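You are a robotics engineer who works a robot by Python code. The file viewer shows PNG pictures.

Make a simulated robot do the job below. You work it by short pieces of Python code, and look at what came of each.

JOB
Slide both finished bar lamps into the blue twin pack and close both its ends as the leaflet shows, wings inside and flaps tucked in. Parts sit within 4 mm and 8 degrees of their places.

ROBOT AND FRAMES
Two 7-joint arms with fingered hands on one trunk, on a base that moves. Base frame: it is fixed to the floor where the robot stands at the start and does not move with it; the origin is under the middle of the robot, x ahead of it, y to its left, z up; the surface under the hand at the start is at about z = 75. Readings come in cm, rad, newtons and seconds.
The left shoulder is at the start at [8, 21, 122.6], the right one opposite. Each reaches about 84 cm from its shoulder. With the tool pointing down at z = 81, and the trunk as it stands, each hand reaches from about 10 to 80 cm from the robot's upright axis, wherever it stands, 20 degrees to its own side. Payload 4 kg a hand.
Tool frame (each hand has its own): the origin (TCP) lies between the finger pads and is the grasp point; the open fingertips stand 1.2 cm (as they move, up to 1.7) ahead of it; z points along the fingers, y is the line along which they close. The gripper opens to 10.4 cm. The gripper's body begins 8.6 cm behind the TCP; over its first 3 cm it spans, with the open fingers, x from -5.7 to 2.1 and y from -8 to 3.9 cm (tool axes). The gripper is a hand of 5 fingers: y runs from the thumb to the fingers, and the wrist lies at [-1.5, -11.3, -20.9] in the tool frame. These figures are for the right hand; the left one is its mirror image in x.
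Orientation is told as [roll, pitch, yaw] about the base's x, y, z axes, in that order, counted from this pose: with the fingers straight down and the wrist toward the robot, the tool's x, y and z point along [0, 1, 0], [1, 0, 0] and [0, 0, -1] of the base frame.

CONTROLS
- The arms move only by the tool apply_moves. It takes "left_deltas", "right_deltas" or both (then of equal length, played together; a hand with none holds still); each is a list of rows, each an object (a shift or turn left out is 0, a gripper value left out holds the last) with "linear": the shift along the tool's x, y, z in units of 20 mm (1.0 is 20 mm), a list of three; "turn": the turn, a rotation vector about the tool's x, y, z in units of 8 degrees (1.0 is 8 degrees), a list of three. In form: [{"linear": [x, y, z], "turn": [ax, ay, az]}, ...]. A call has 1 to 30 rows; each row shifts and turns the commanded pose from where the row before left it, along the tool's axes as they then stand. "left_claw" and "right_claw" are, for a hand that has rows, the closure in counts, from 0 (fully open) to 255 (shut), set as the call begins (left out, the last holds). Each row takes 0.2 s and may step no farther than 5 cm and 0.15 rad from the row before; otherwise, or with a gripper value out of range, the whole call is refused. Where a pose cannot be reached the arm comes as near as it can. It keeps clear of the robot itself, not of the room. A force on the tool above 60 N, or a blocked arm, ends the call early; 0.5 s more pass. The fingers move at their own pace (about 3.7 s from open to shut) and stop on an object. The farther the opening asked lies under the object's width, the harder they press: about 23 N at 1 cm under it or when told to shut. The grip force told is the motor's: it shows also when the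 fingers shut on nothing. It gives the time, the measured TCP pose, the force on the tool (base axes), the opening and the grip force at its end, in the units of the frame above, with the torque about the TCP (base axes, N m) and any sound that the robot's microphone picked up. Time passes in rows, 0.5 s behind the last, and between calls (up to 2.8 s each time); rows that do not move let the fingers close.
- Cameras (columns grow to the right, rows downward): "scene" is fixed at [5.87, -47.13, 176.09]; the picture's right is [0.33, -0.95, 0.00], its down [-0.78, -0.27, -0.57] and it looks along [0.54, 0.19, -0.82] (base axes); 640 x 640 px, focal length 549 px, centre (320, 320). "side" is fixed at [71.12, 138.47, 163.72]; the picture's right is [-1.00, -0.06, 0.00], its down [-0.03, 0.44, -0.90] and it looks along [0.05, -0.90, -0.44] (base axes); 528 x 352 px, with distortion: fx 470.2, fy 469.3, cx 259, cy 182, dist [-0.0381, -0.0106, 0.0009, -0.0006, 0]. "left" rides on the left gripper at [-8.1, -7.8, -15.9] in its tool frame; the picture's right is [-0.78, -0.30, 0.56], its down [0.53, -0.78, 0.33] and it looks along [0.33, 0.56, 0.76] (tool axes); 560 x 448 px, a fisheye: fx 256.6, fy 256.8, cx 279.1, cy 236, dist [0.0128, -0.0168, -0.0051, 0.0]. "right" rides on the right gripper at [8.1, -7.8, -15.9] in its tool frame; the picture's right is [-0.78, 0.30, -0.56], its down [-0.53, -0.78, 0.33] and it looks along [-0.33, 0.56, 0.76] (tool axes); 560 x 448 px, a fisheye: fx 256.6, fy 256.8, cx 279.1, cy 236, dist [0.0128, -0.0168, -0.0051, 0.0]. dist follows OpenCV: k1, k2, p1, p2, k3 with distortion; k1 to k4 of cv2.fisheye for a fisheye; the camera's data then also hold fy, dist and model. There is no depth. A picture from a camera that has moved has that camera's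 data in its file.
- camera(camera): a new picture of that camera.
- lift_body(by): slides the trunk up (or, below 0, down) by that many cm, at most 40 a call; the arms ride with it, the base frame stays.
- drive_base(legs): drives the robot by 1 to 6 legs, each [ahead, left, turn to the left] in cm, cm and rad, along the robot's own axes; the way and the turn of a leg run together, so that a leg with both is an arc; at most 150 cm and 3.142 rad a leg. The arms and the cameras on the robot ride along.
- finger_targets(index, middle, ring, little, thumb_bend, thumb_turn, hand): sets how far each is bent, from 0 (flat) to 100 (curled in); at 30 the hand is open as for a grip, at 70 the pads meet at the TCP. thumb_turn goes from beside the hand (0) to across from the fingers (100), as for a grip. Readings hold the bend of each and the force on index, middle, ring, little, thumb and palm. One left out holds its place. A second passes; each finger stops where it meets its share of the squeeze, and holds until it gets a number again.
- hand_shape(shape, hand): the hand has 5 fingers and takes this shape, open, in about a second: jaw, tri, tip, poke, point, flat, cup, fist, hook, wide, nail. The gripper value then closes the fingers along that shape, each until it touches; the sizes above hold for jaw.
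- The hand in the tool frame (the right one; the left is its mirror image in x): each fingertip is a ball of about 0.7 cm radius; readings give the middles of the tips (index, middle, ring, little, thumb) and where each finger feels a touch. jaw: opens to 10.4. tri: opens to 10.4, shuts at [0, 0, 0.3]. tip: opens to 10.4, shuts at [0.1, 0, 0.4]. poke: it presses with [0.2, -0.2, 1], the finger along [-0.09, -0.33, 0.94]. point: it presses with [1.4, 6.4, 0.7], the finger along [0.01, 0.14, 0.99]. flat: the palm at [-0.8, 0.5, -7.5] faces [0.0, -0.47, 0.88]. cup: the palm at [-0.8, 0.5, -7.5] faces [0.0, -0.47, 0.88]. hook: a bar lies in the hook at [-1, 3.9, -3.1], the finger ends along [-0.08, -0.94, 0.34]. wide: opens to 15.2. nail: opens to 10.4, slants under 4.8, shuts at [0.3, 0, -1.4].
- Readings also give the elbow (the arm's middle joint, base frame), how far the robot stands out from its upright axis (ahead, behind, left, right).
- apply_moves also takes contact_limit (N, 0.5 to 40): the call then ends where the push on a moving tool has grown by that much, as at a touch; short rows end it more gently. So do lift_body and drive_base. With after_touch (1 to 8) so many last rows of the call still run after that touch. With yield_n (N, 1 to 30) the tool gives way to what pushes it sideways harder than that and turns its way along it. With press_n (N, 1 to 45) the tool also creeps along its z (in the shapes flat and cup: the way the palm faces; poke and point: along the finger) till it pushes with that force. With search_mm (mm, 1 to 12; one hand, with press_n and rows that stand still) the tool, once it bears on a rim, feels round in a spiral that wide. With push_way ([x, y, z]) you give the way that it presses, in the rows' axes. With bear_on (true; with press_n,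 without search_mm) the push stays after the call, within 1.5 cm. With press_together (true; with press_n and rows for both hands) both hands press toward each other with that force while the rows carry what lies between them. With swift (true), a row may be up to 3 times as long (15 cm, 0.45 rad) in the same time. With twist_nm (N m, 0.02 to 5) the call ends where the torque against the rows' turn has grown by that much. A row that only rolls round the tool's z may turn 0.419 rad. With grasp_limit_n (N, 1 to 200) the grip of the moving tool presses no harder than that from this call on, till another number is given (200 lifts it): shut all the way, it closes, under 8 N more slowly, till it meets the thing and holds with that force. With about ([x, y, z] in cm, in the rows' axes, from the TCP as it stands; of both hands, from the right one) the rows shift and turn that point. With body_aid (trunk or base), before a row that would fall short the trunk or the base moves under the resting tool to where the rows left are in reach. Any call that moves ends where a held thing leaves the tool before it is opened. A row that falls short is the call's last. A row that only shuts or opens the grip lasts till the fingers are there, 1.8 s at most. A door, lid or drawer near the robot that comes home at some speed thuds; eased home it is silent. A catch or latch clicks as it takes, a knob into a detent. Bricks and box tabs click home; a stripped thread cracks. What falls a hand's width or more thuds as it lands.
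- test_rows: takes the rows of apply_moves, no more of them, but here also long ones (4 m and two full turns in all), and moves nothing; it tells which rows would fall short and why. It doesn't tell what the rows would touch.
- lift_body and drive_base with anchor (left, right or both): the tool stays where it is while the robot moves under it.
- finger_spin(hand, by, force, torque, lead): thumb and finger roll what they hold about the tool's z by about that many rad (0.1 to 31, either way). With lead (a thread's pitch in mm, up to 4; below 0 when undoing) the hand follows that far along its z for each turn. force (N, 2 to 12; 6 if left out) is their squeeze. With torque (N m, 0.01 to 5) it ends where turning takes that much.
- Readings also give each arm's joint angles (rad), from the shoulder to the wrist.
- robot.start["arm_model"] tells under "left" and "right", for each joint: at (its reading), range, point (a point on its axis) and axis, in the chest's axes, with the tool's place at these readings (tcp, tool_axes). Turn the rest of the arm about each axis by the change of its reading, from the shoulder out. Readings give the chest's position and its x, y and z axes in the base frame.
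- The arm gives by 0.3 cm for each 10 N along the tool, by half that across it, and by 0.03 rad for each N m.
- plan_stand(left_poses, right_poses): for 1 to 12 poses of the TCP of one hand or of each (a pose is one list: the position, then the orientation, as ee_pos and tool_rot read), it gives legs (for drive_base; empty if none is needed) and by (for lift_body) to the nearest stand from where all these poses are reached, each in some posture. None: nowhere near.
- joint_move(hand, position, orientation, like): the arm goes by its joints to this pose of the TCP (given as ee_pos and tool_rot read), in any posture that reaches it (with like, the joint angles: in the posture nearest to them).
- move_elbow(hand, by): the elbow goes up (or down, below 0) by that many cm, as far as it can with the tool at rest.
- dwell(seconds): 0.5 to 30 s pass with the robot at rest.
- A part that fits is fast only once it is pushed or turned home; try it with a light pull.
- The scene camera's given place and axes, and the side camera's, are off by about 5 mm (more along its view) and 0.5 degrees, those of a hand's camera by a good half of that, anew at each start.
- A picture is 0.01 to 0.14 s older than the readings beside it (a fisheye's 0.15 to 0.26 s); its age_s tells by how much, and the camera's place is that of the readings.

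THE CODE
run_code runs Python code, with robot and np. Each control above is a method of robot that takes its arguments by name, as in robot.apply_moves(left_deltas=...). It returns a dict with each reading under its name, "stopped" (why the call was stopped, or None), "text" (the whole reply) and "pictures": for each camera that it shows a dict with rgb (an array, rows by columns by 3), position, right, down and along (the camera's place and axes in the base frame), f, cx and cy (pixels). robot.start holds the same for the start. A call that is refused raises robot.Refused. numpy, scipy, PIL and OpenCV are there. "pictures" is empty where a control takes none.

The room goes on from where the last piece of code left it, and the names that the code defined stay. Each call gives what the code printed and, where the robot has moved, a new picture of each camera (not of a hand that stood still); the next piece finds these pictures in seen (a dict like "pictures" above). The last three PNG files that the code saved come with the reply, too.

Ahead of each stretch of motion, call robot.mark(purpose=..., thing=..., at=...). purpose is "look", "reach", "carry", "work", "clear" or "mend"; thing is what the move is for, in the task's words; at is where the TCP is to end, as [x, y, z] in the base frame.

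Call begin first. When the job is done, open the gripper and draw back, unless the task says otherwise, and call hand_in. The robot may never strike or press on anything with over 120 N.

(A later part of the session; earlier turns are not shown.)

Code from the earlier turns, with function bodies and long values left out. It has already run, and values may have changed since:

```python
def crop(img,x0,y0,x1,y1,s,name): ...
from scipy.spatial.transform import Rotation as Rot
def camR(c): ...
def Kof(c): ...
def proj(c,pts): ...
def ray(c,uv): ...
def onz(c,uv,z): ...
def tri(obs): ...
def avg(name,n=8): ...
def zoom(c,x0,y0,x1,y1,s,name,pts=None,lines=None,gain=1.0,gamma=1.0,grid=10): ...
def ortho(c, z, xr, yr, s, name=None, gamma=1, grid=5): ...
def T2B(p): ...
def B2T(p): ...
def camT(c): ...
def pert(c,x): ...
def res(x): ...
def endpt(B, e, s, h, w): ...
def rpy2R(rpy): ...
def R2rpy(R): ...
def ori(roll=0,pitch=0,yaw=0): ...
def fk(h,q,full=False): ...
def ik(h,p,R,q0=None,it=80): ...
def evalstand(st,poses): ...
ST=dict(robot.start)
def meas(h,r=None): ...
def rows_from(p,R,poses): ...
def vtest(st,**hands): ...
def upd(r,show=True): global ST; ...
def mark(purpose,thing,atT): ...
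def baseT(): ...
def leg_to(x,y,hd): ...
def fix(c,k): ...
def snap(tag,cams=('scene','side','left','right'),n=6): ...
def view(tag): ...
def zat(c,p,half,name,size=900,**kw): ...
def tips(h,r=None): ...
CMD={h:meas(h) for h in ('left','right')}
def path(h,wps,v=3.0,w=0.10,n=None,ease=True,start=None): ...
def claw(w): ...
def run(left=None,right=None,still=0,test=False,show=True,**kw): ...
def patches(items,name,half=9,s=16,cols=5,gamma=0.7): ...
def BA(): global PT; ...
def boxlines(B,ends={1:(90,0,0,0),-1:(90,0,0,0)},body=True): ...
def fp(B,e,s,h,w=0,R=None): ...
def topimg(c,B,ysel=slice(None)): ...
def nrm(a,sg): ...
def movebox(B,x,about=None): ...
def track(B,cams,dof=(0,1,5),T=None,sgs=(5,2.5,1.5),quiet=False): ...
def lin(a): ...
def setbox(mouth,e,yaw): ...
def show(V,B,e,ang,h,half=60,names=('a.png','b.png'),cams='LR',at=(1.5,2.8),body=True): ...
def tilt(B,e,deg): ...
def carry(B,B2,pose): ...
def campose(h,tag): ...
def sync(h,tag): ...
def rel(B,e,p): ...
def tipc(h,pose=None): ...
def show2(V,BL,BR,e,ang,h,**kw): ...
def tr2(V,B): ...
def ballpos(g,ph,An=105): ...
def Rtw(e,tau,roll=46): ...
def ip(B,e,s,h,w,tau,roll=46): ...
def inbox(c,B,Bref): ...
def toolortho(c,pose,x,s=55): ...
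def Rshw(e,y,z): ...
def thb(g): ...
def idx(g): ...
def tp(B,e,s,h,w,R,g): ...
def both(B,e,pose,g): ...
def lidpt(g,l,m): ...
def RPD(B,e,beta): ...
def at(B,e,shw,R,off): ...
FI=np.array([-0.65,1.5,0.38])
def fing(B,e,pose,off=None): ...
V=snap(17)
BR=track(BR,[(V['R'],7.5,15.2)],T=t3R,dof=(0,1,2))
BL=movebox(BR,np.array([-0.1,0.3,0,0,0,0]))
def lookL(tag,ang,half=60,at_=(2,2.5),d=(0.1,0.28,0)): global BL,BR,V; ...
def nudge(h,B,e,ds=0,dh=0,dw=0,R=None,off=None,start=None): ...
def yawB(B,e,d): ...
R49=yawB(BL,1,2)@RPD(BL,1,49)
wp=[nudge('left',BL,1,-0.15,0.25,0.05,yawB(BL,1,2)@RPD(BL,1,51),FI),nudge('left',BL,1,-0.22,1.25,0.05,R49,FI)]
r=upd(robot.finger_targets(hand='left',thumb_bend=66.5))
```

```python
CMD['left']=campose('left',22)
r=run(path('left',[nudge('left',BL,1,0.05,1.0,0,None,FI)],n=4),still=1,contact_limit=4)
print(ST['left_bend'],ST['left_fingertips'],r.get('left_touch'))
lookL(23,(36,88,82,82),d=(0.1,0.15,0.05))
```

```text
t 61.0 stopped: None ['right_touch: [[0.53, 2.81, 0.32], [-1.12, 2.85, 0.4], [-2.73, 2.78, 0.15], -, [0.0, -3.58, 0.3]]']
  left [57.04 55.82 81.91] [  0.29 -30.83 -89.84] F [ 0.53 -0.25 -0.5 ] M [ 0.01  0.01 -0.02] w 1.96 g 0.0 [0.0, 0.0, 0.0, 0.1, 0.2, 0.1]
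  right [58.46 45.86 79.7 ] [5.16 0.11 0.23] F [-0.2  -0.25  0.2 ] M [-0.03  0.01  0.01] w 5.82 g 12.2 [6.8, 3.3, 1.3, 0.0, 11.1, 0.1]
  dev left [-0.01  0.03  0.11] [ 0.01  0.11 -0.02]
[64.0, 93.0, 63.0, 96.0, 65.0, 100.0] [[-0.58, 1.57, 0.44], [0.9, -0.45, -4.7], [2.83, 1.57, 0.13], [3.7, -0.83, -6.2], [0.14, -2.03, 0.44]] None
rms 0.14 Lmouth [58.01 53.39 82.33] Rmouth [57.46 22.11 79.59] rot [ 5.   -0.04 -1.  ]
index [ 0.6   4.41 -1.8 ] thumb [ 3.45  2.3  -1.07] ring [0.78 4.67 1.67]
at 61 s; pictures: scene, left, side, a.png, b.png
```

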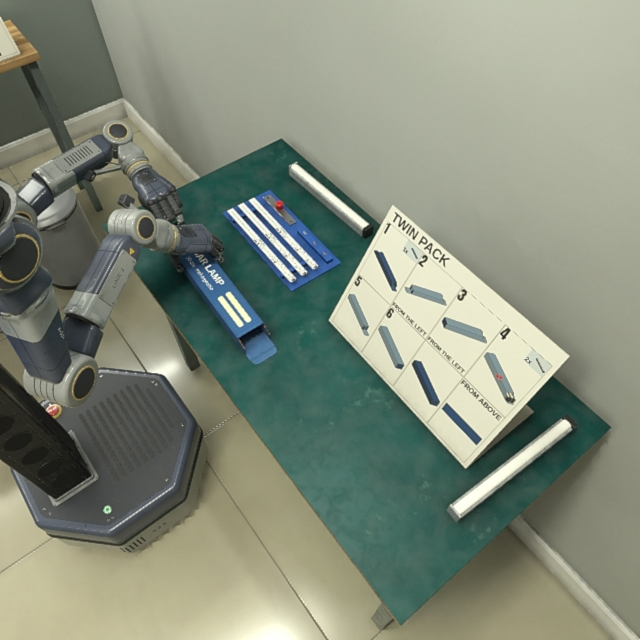

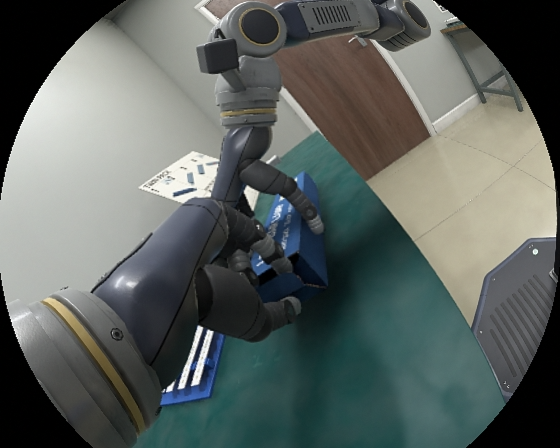

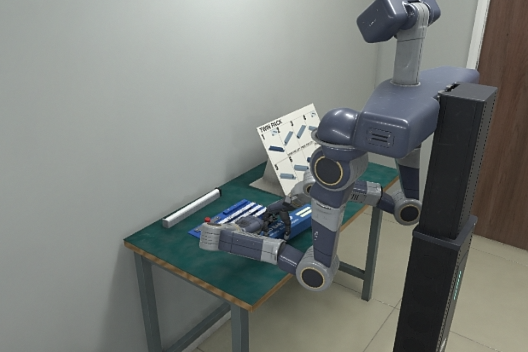

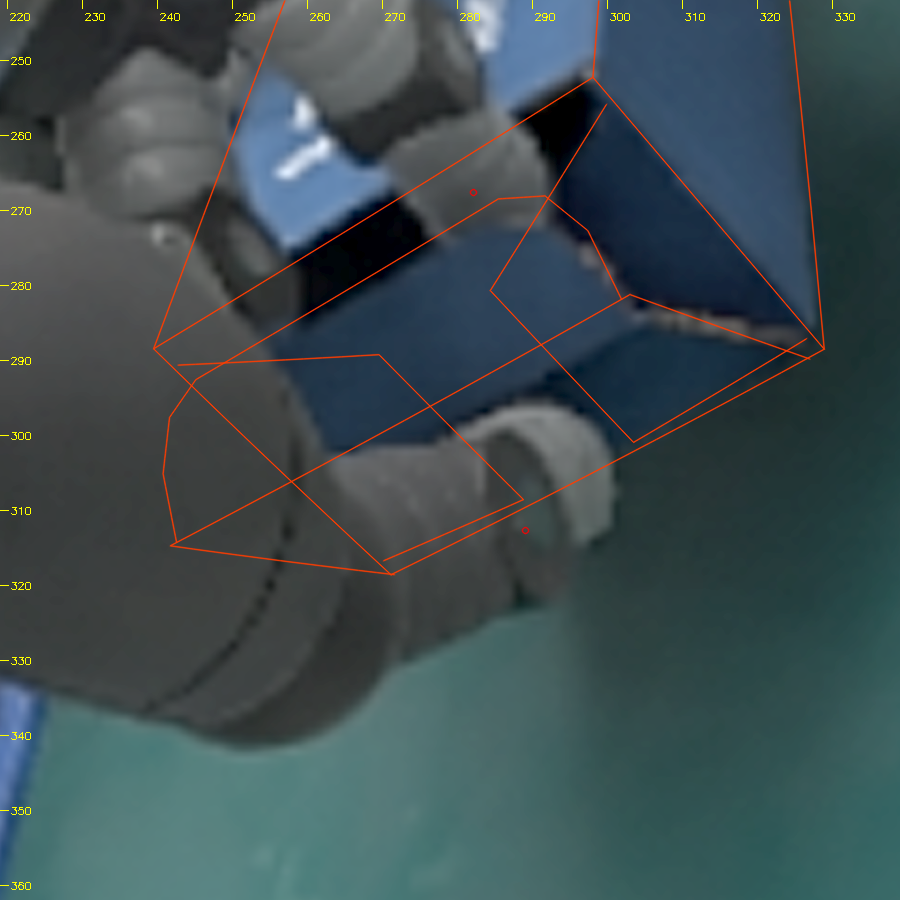

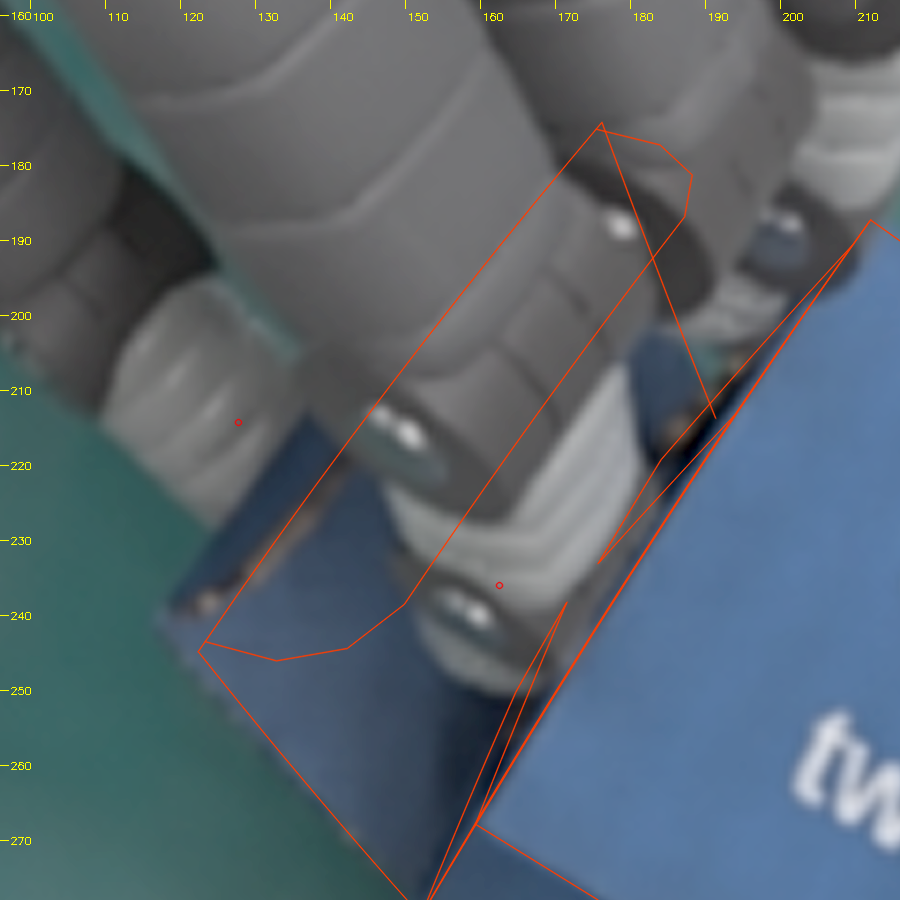

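```python
show(V,BR,1,(45,72,79,79),'left',half=50,at=(2,2.5),cams='R',names=('c.png',))
CMD['left']=campose('left',23)
TH=np.array([0,-1.75,0.33]); print(fing(BL,1,CMD['left'],TH))
wp=[nudge('left',BL,1,-0.05,0.12,0.05,RPD(BL,1,41),TH),nudge('left',BL,1,-0.15,0.27,0.15,RPD(BL,1,27),TH)]
for q in wp: print(fing(BL,1,q),fing(BL,1,q,TH),q[0]+q[1]@[1.5,-11.3,-20.9])
mark('work','left flap and its tab',wp[-1][0])
r=run(path('left',wp,n=7),still=2,contact_limit=4)
print(ST['left_bend'],ST['left_fingertips'],r.get('left_touch'),ST['left_joint angles'],B2T(ST['left_elbow']))
lookL(24,(36,75,82,82),d=(0.1,0.15,0.05),half=50,at_=(1.5,3.3))
```

```text
[ 3.29  2.55 -1.21]
[ 1.07  5.09 -1.81] [ 3.24  2.67 -1.16] [58.88 78.53 89.5 ]
[ 1.62  5.7  -1.71] [ 3.14  2.82 -1.06] [59.01 79.86 84.15]
t 63.5 stopped: None ['right_touch: [[0.54, 2.88, 0.32], [-0.99, 2.8, 0.43], [-2.73, 2.86, 0.1], -, [-0.06, -3.56, 0.28]]']
  left [57.18 56.32 82.6 ] [  0.17 -57.93 -91.05] F [ 0.61 -0.2   0.  ] M [-0.02  0.03 -0.01] w 1.71 g 0.2 [0.1, 0.0, 0.0, 0.0, 0.3, 0.0]
  right [58.45 45.86 79.69] [5.16 0.11 0.23] F [-0.14 -0.69  0.  ] M [-0.01 -0.02 -0.02] w 5.82 g 12.2 [6.6, 3.3, 1.4, 0.1, 11.2, 0.1]
  dev left [ 0.09  0.14 -0.06] [ 0.07 -0.09  0.1 ]
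[64.0, 93.0, 64.0, 96.0, 63.0, 100.0] [[-0.58, 1.57, 0.44], [0.9, -0.45, -4.7], [2.87, 1.58, -0.07], [3.7, -0.83, -6.2], [-0.06, -1.72, 0.35]] None [0.115, 0.291, 0.264, 0.916, 1.438, -1.943, -1.941] [32.13 70.09 93.33]
rms 0.10 Lmouth [58.01 53.39 82.32] Rmouth [57.46 22.11 79.58] rot [ 5.   -0.04 -1.  ]
index [ 1.64  5.73 -1.7 ] thumb [ 3.12  2.88 -1.11] ring [2.   6.01 1.82]
at 63 s; pictures: scene, left, side, c.png, a.png, b.png
```

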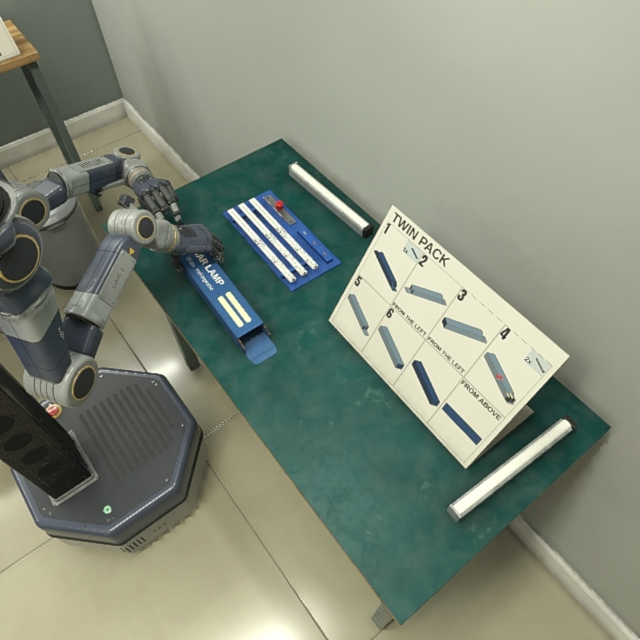

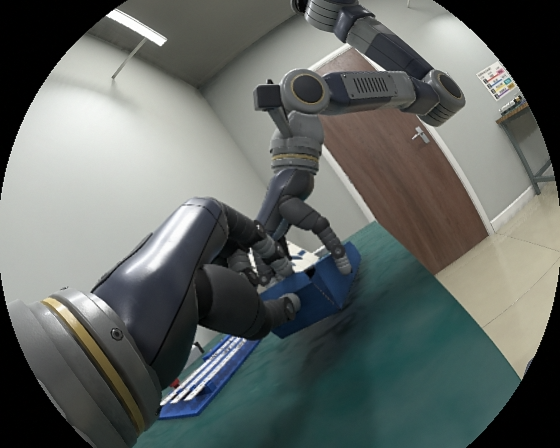

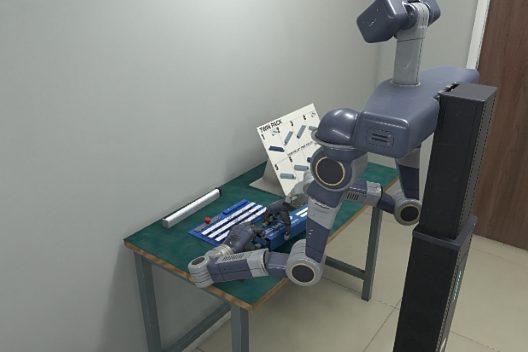

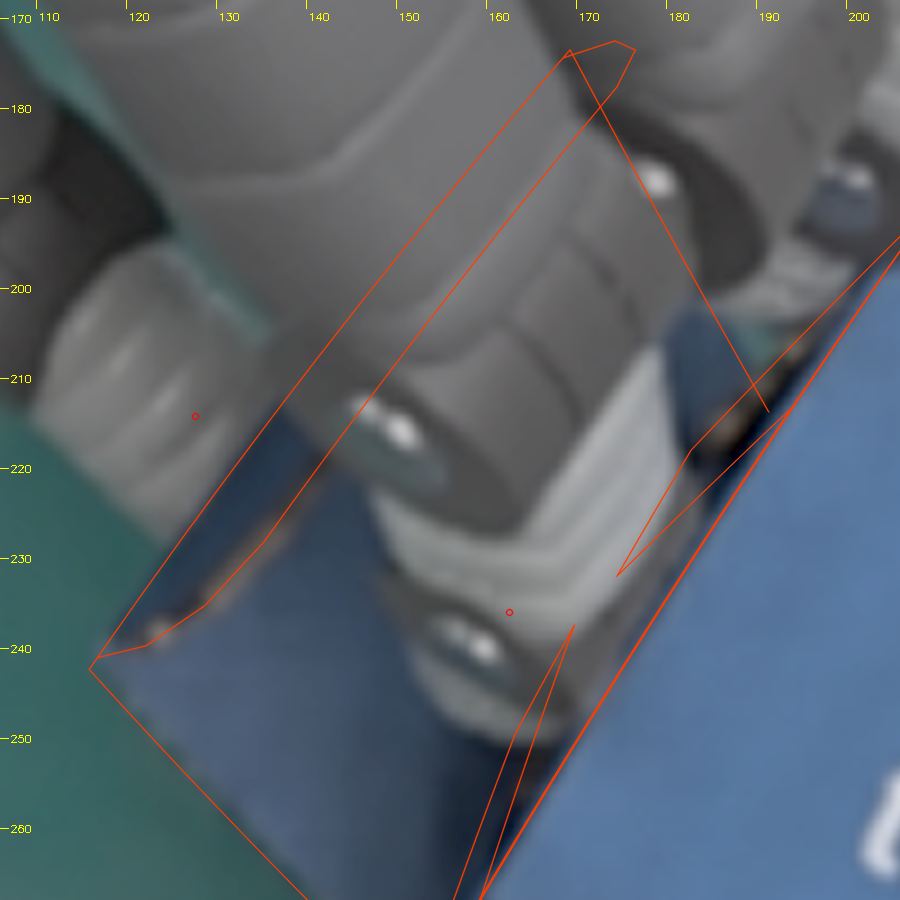

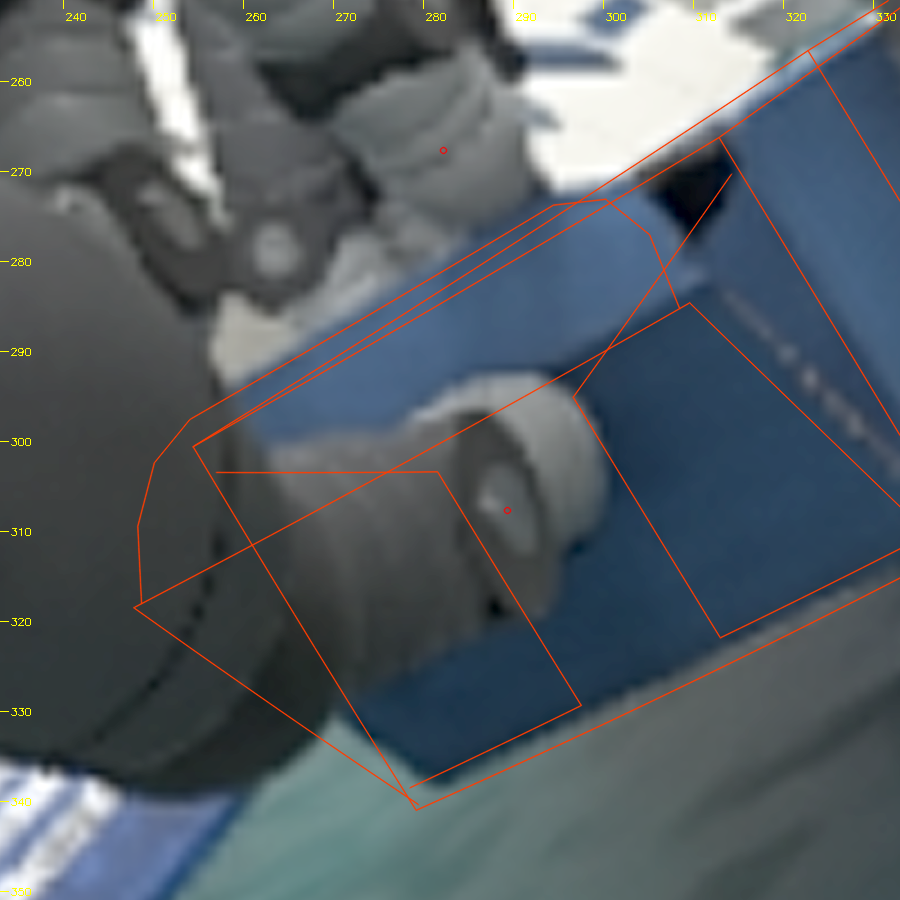

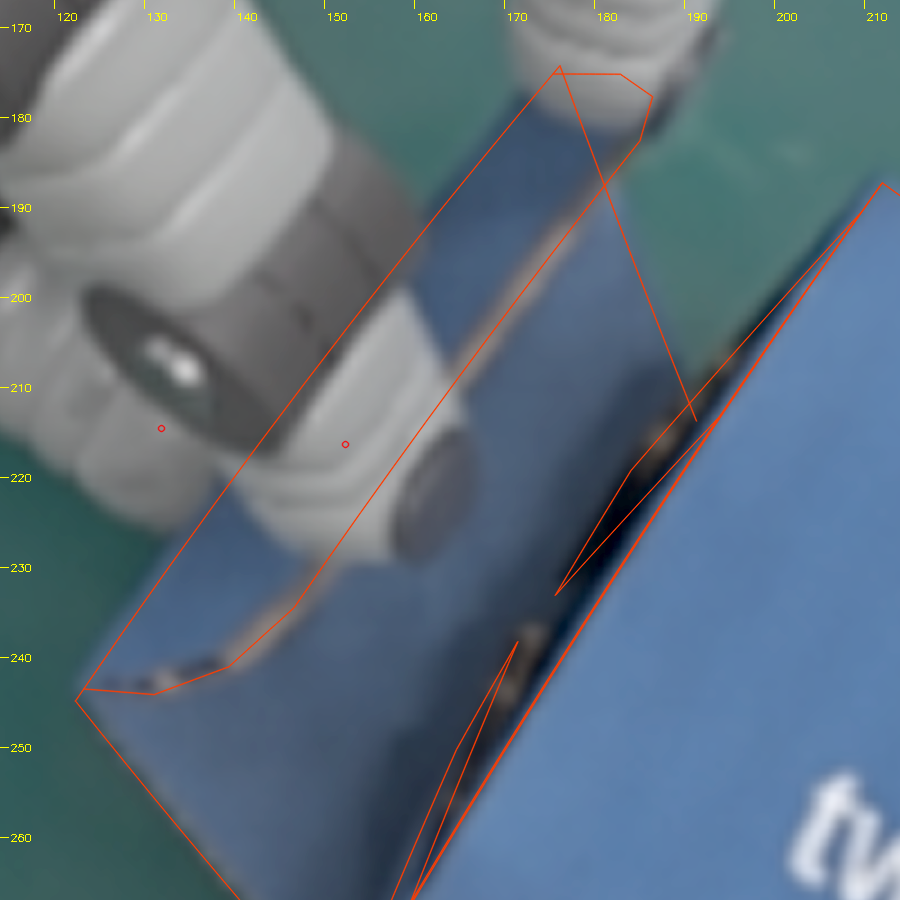

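```python
CMD['left']=campose('left',24)
r=run(path('left',[nudge('left',BL,1,-0.33,0.25,0.3)],n=2),show=False)
print(r['stopped'],ST['left_bend'],ST['left_fingertips'],ST['left_finger forces'])
r=upd(robot.finger_targets(hand='left',index=70))
print(ST['left_bend'],ST['left_fingertips'],r.get('left_touch'))
lookL(25,(30,78,84,84),d=(-0.05,0.15,0.1),half=45,at_=(1.3,3.6))
```

```text
None [64.0, 93.0, 64.0, 96.0, 66.0, 100.0] [[-0.58, 1.57, 0.44], [0.9, -0.45, -4.7], [2.87, 1.58, -0.07], [3.7, -0.83, -6.2], [-0.09, -1.28, 0.23]] [0.0, 0.0, 0.0, 0.0, 0.3, 0.0]
t 65.8 stopped: None ['left_touch: [-, -, -, -, [0.03, -1.39, 0.79]]', 'right_touch: [[0.67, 2.79, 0.37], [-1.12, 2.76, 0.43], [-2.66, 2.75, -0.03], -, [0.01, -3.62, 0.29]]']
  left [57.51 55.93 82.75] [  0.11 -57.81 -91.1 ] F [ 0.36 -0.    0.1 ] M [ 0.02 -0.03  0.  ] w 1.3 g 0.4 [0.1, 0.0, 0.2, 0.1, 0.5, 0.0]
  right [58.45 45.86 79.69] [5.16 0.11 0.23] F [ 0.63 -0.78 -1.2 ] M [-0.02  0.01  0.01] w 5.82 g 12.1 [5.7, 3.5, 1.7, 0.0, 11.1, 0.0]
[70.0, 93.0, 64.0, 96.0, 67.0, 100.0] [[-0.54, 0.62, 0.43], [0.9, -0.45, -4.7], [2.87, 1.58, -0.07], [3.7, -0.83, -6.2], [-0.01, -1.95, 0.26]] [None, None, None, None, [0.03, -1.39, 0.79]]
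rms 0.14 Lmouth [57.96 53.41 82.3 ] Rmouth [57.41 22.14 79.56] rot [ 5.   -0.04 -1.  ]
index [ 1.4   5.87 -1.02] thumb [ 3.07  2.86 -0.37] ring [1.77 6.16 2.5 ]
at 67 s; pictures: scene, left, side, a.png, b.png
```

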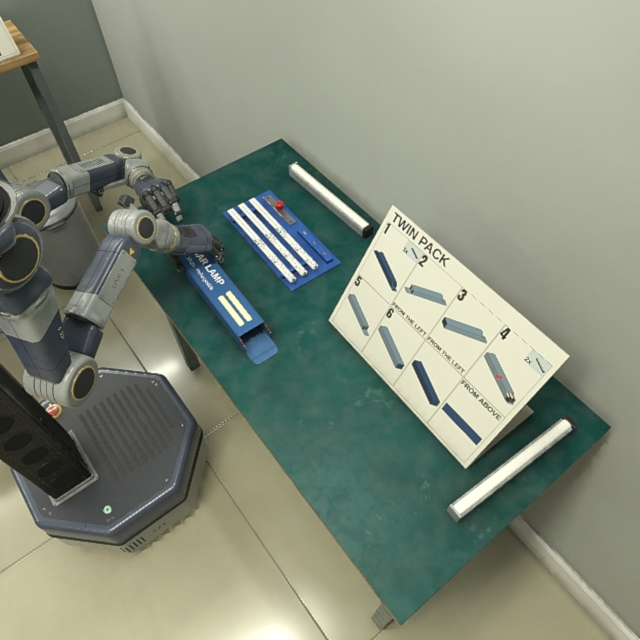

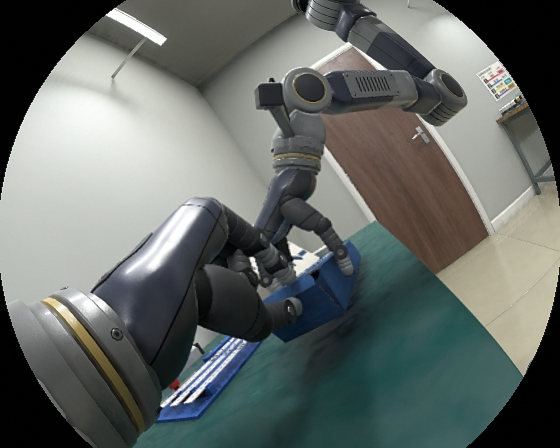

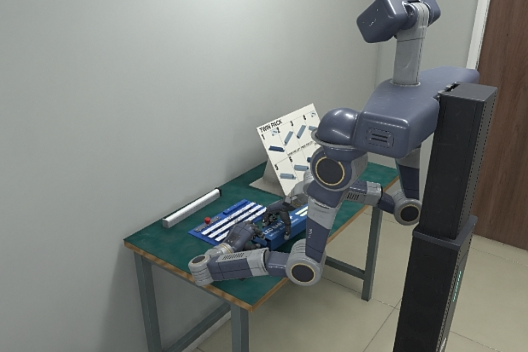

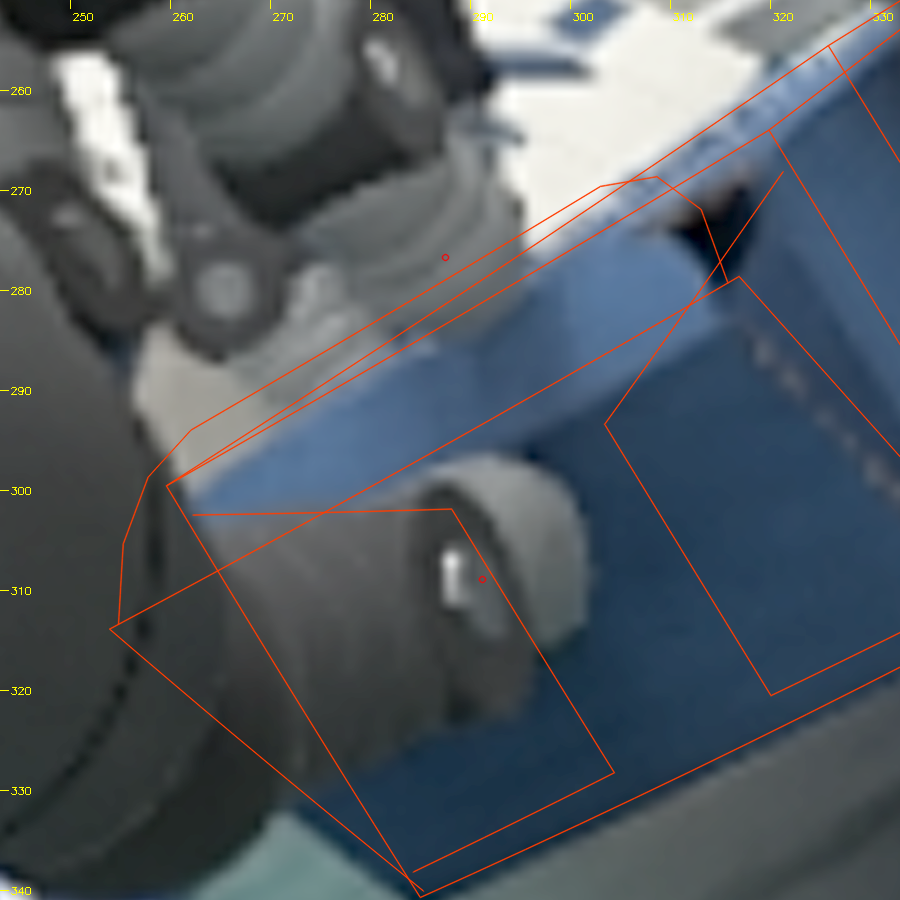

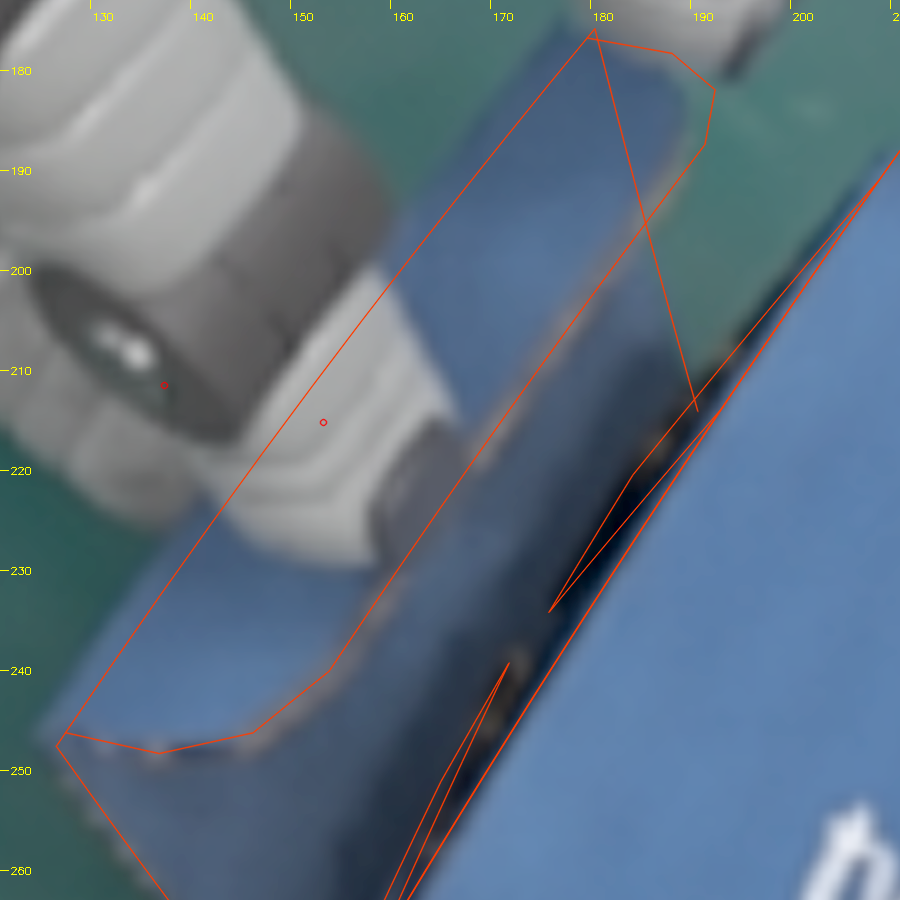

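```python
FI=np.array([-0.6,0.6,0.4])
CMD['left']=campose('left',25); print(fing(BL,1,CMD['left']))
r=run(path('left',[nudge('left',BL,1,-0.28,-0.28),nudge('left',BL,1,-0.62,-0.22)],n=4),still=1)
print(ST['left_bend'],ST['left_fingertips'],r.get('left_touch'))
lookL(26,(25,111,85,85),d=(-0.05,0.15,0.0),half=45,at_=(1.0,3.6))
zat(V['L'],endpt(BL,1,1,3.9,-1.5),28,'c.png',gamma=0.6,gain=1.1)
```

```text
[ 1.79  5.06 -0.97]
t 68.4 stopped: None ['left_touch: [-, -, -, -, [-0.12, -0.83, 0.85]]', 'right_touch: [[0.59, 2.81, 0.33], [-1.09, 2.8, 0.4], [-2.67, 2.75, -0.03], -, [0.08, -3.6, 0.27]]']
  left [57.53 55.39 82.52] [  0.11 -57.81 -91.1 ] F [ 0.86 -0.03 -0.1 ] M [ 0.01 -0.02  0.03] w 0.51 g 0.4 [0.2, 0.0, 0.0, 0.0, 0.6, 0.1]
  right [58.45 45.86 79.7 ] [5.16 0.   0.23] F [-0.2  -0.61 -0.3 ] M [-0.01  0.04  0.04] w 5.78 g 12.5 [5.9, 3.9, 1.3, 0.1, 11.2, 0.0]
  dev left [-0.04  0.03 -0.04] [ 0.19  0.07 -0.08]
[70.0, 93.0, 64.0, 96.0, 67.0, 100.0] [[-0.54, 0.62, 0.43], [0.9, -0.45, -4.7], [2.87, 1.58, -0.07], [3.7, -0.83, -6.2], [-0.22, -1.31, 0.29]] [None, None, None, None, [-0.12, -0.83, 0.85]]
rms 0.12 Lmouth [57.97 53.41 82.34] Rmouth [57.42 22.14 79.61] rot [ 5.   -0.04 -1.  ]
index [ 1.05  4.93 -1.03] thumb [ 2.01  3.28 -0.65] ring [1.02 6.02 2.44]
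at 69 s; pictures: scene, left, side, a.png, b.png, c.png
```

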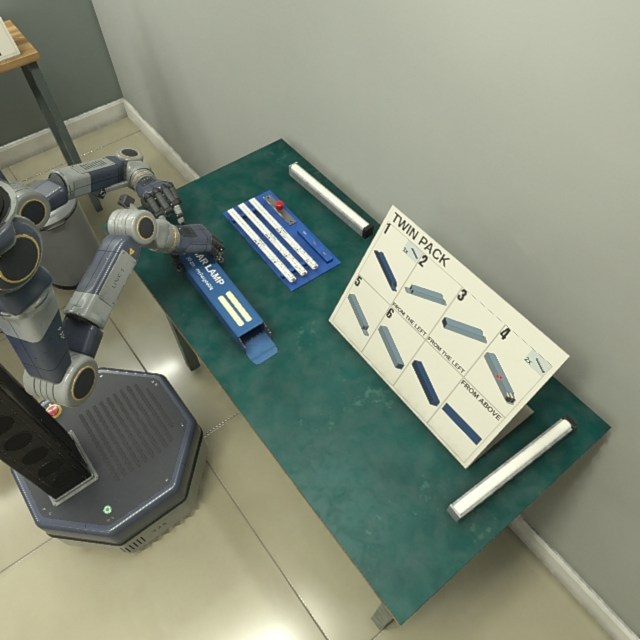

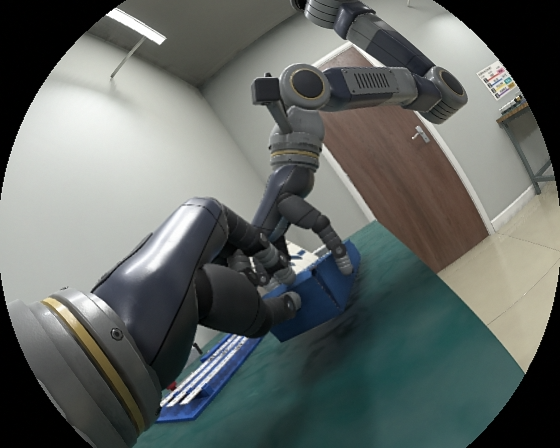

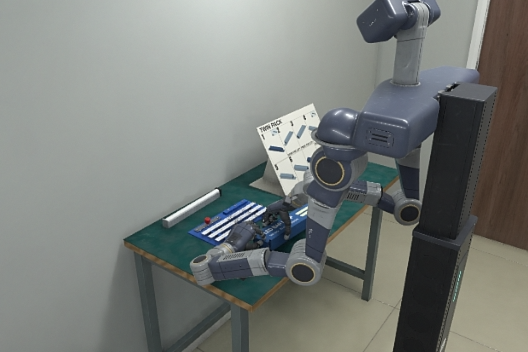

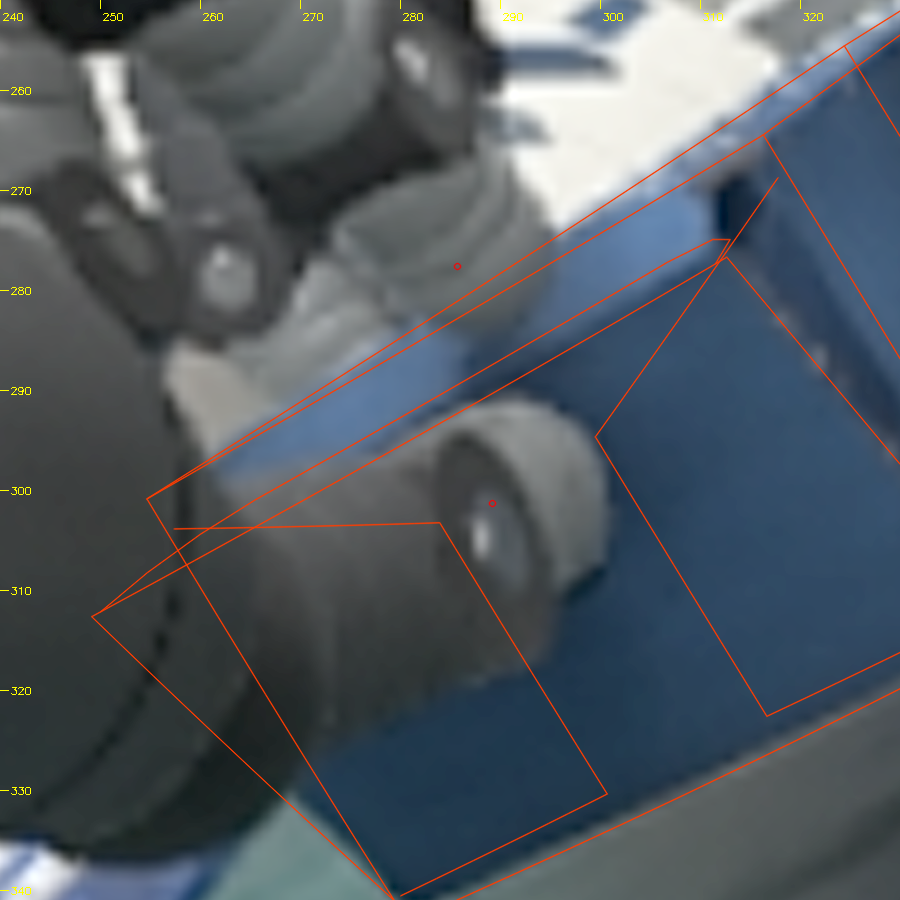

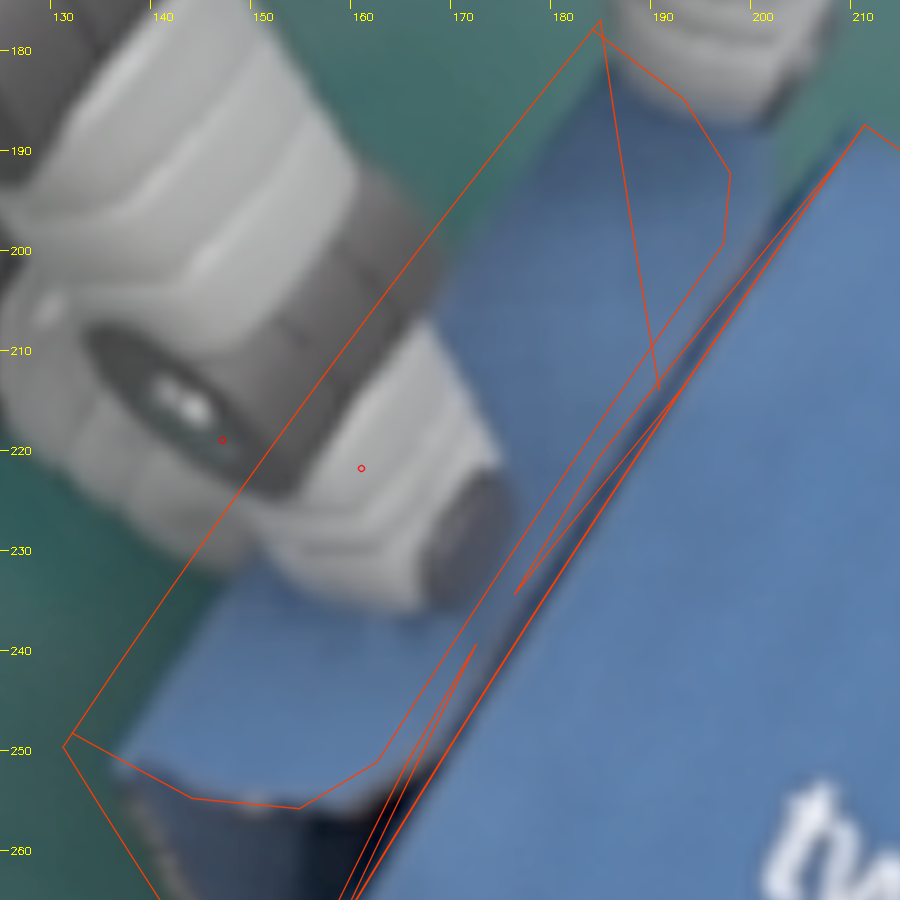

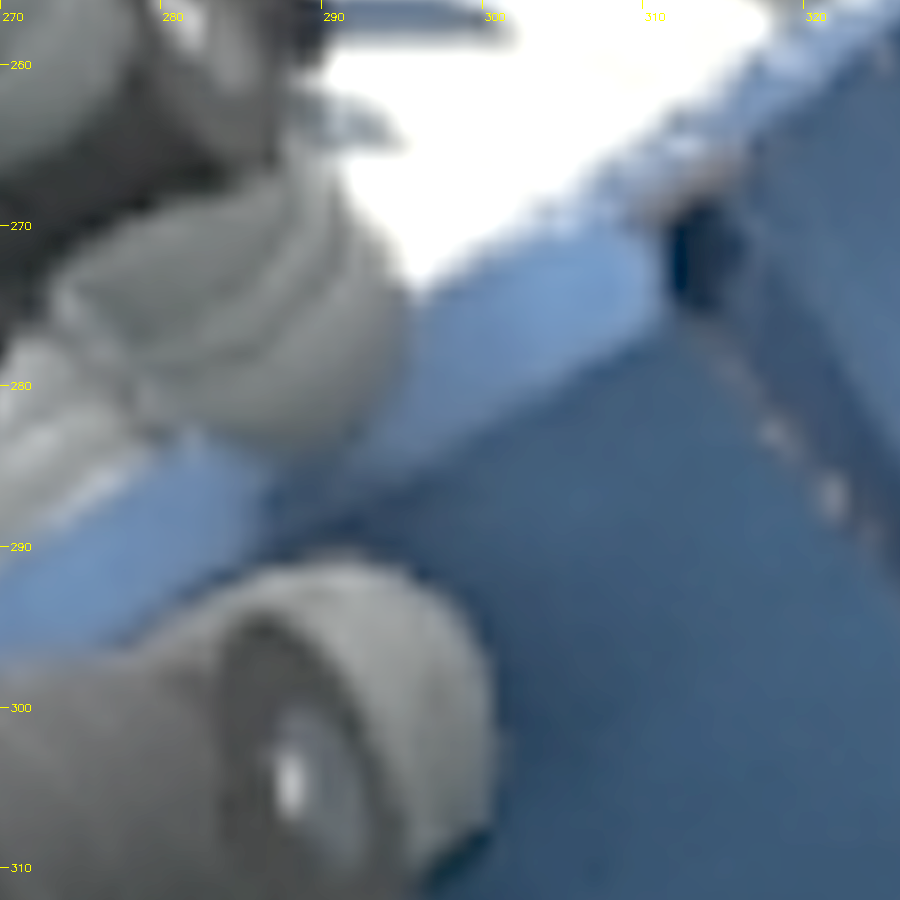

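```python
CMD['left']=campose('left',26)
r=run(path('left',[nudge('left',BL,1,0.1,-0.28)],n=2),still=1)
print(ST['left_bend'],ST['left_fingertips'],r.get('left_touch'))
lookL(27,(21,105,85,85),d=(-0.05,0.15,0.0),half=45,at_=(1.0,3.6))
zat(V['L'],endpt(BL,1,1,3.9,-1.5),28,'c.png',gamma=0.6,gain=1.1)
```

```text
t 69.2 stopped: stopped in row 2 (left hand): the held thing left the tool; the commanded pose is now the measured one ['left_touch: [[-0.57, 0.24, 0.89], -, -, -, -]', 'right_touch: [[0.53, 2.79, 0.39], [-1.08, 2.8, 0.46], [-2.65, 2.78, -0.07], -, [-0.04, -3.64, 0.26]]']
  left [57.44 55.59 82.38] [  0.23 -57.93 -91.1 ] F [-0.55  0.11 -0.2 ] M [ 0.02 -0.06  0.02] w 0.86 g 0.3 [0.3, 0.1, 0.0, 0.0, 0.3, 0.1]
  right [58.45 45.86 79.68] [5.16 0.   0.23] F [-0.48 -1.27  0.2 ] M [0.01 0.02 0.01] w 5.78 g 11.7 [5.8, 3.9, 1.4, 0.0, 11.2, 0.0]
  dev left [-0.07  0.24  0.06] [ 0.05 -0.01  0.03]
[70.0, 93.0, 64.0, 96.0, 65.0, 100.0] [[-0.54, 0.62, 0.43], [0.9, -0.45, -4.7], [2.87, 1.58, -0.07], [3.7, -0.83, -6.2], [-0.06, -1.55, 0.49]] [[-0.57, 0.24, 0.89], None, None, None, None]
rms 0.13 Lmouth [57.96 53.42 82.35] Rmouth [57.41 22.14 79.61] rot [ 5.   -0.04 -1.  ]
index [ 1.31  4.84 -0.97] thumb [ 2.21  2.89 -0.43] ring [1.28 5.94 2.49]
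at 70 s; pictures: scene, side, a.png, b.png, c.png
```

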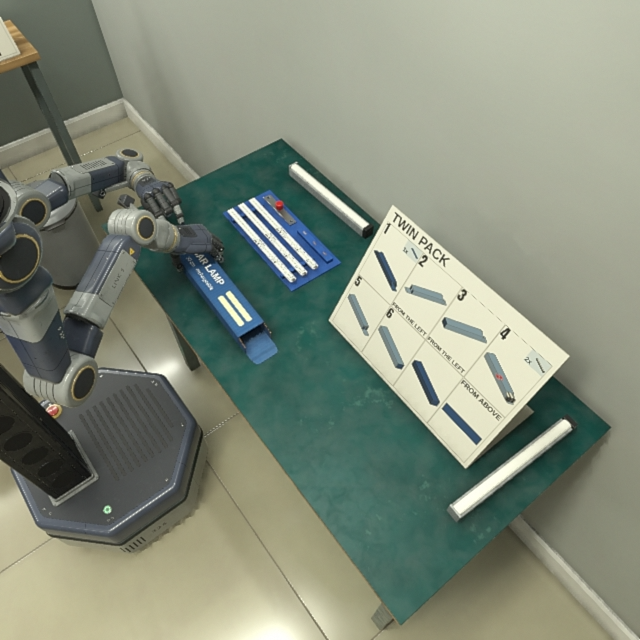

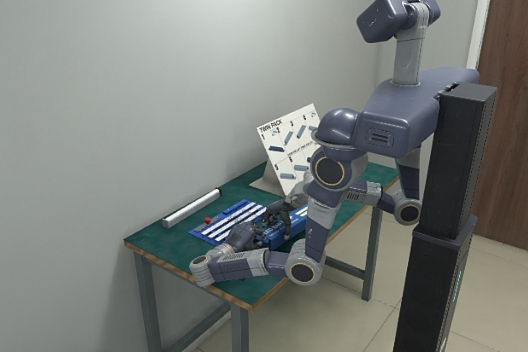

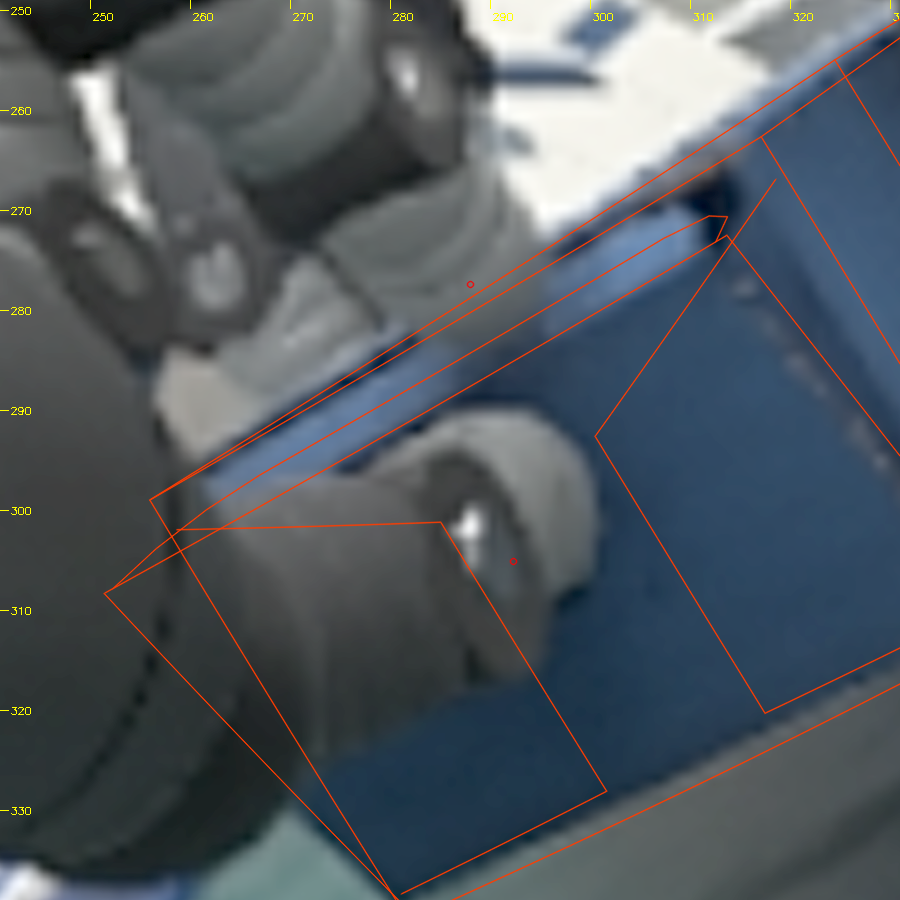

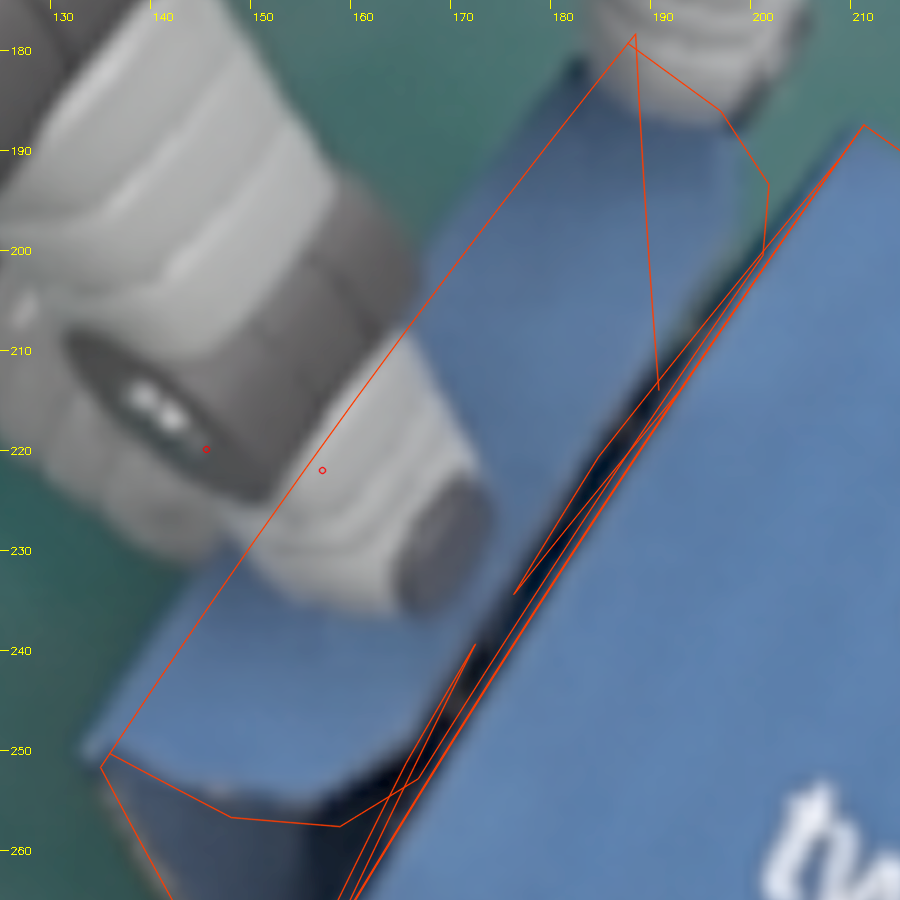

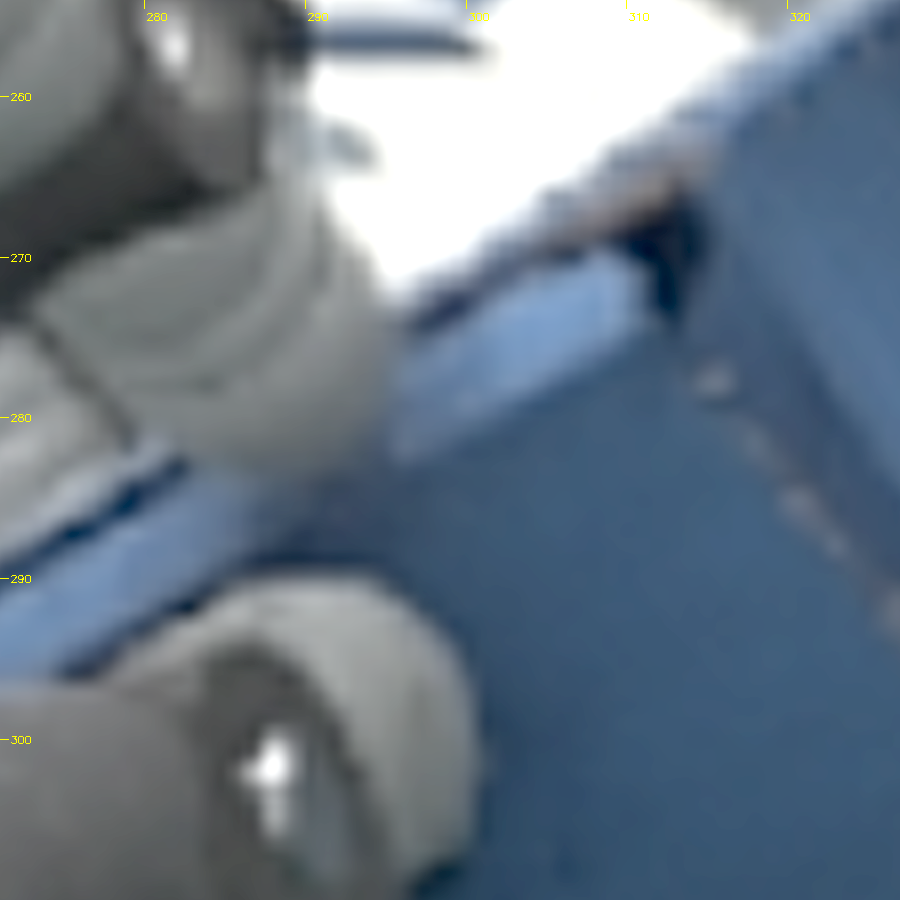

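```python
CMD['left']=campose('left',27)
mark('work','tab of the left flap',nudge('left',BL,1,-1.4,0.5)[0])
r=run([nudge('left',BL,1,-0.1,-0.09),nudge('left',BL,1,-0.3,-0.09),nudge('left',BL,1,-0.48,-0.05),nudge('left',BL,1,-0.62,0.05)],still=1,contact_limit=4)
print(ST['left_bend'],ST['left_fingertips'],r.get('left_touch'))
lookL(28,(15,100,87,87),d=(-0.05,0.15,0.0),half=45,at_=(1.0,3.6))
zat(V['L'],endpt(BL,1,1,3.9,-1.5),28,'c.png',gamma=0.6,gain=1.1)
```

```text
t 71.3 stopped: None ['left_touch: [[-0.55, 0.27, 0.77], -, -, -, [-0.03, -0.76, 0.94]]', 'right_touch: [[0.65, 2.76, 0.41], [-1.07, 2.82, 0.42], [-2.73, 2.77, 0.01], -, [0.03, -3.67, 0.29]]']
  left [57.64 55.02 82.38] [  0.23 -57.87 -90.99] F [-0.49  1.47  0.4 ] M [0.   0.   0.01] w 0.57 g 0.4 [0.7, 0.0, 0.0, 0.1, 1.0, 0.0]
  right [58.45 45.86 79.7 ] [5.27 0.   0.23] F [ 0.22 -0.33 -1.  ] M [0.   0.01 0.01] w 5.78 g 12.1 [5.8, 3.8, 1.4, 0.1, 11.0, 0.0]
  dev left [ 0.09  0.14 -0.14] [ 0.08 -0.01  0.23]
[68.0, 93.0, 64.0, 96.0, 69.0, 100.0] [[-0.51, 0.8, 0.46], [0.9, -0.45, -4.7], [2.87, 1.58, -0.07], [3.7, -0.83, -6.2], [-0.13, -1.19, 0.44]] [[-0.55, 0.27, 0.77], None, None, None, [-0.03, -0.76, 0.94]]
rms 0.15 Lmouth [57.94 53.48 82.31] Rmouth [57.4  22.21 79.57] rot [ 5.   -0.04 -1.  ]
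index [ 0.64  4.91 -1.01] thumb [ 1.41  3.3  -0.54] ring [0.61 6.   2.46]
at 72 s; pictures: scene, left, side, a.png, b.png, c.png
```

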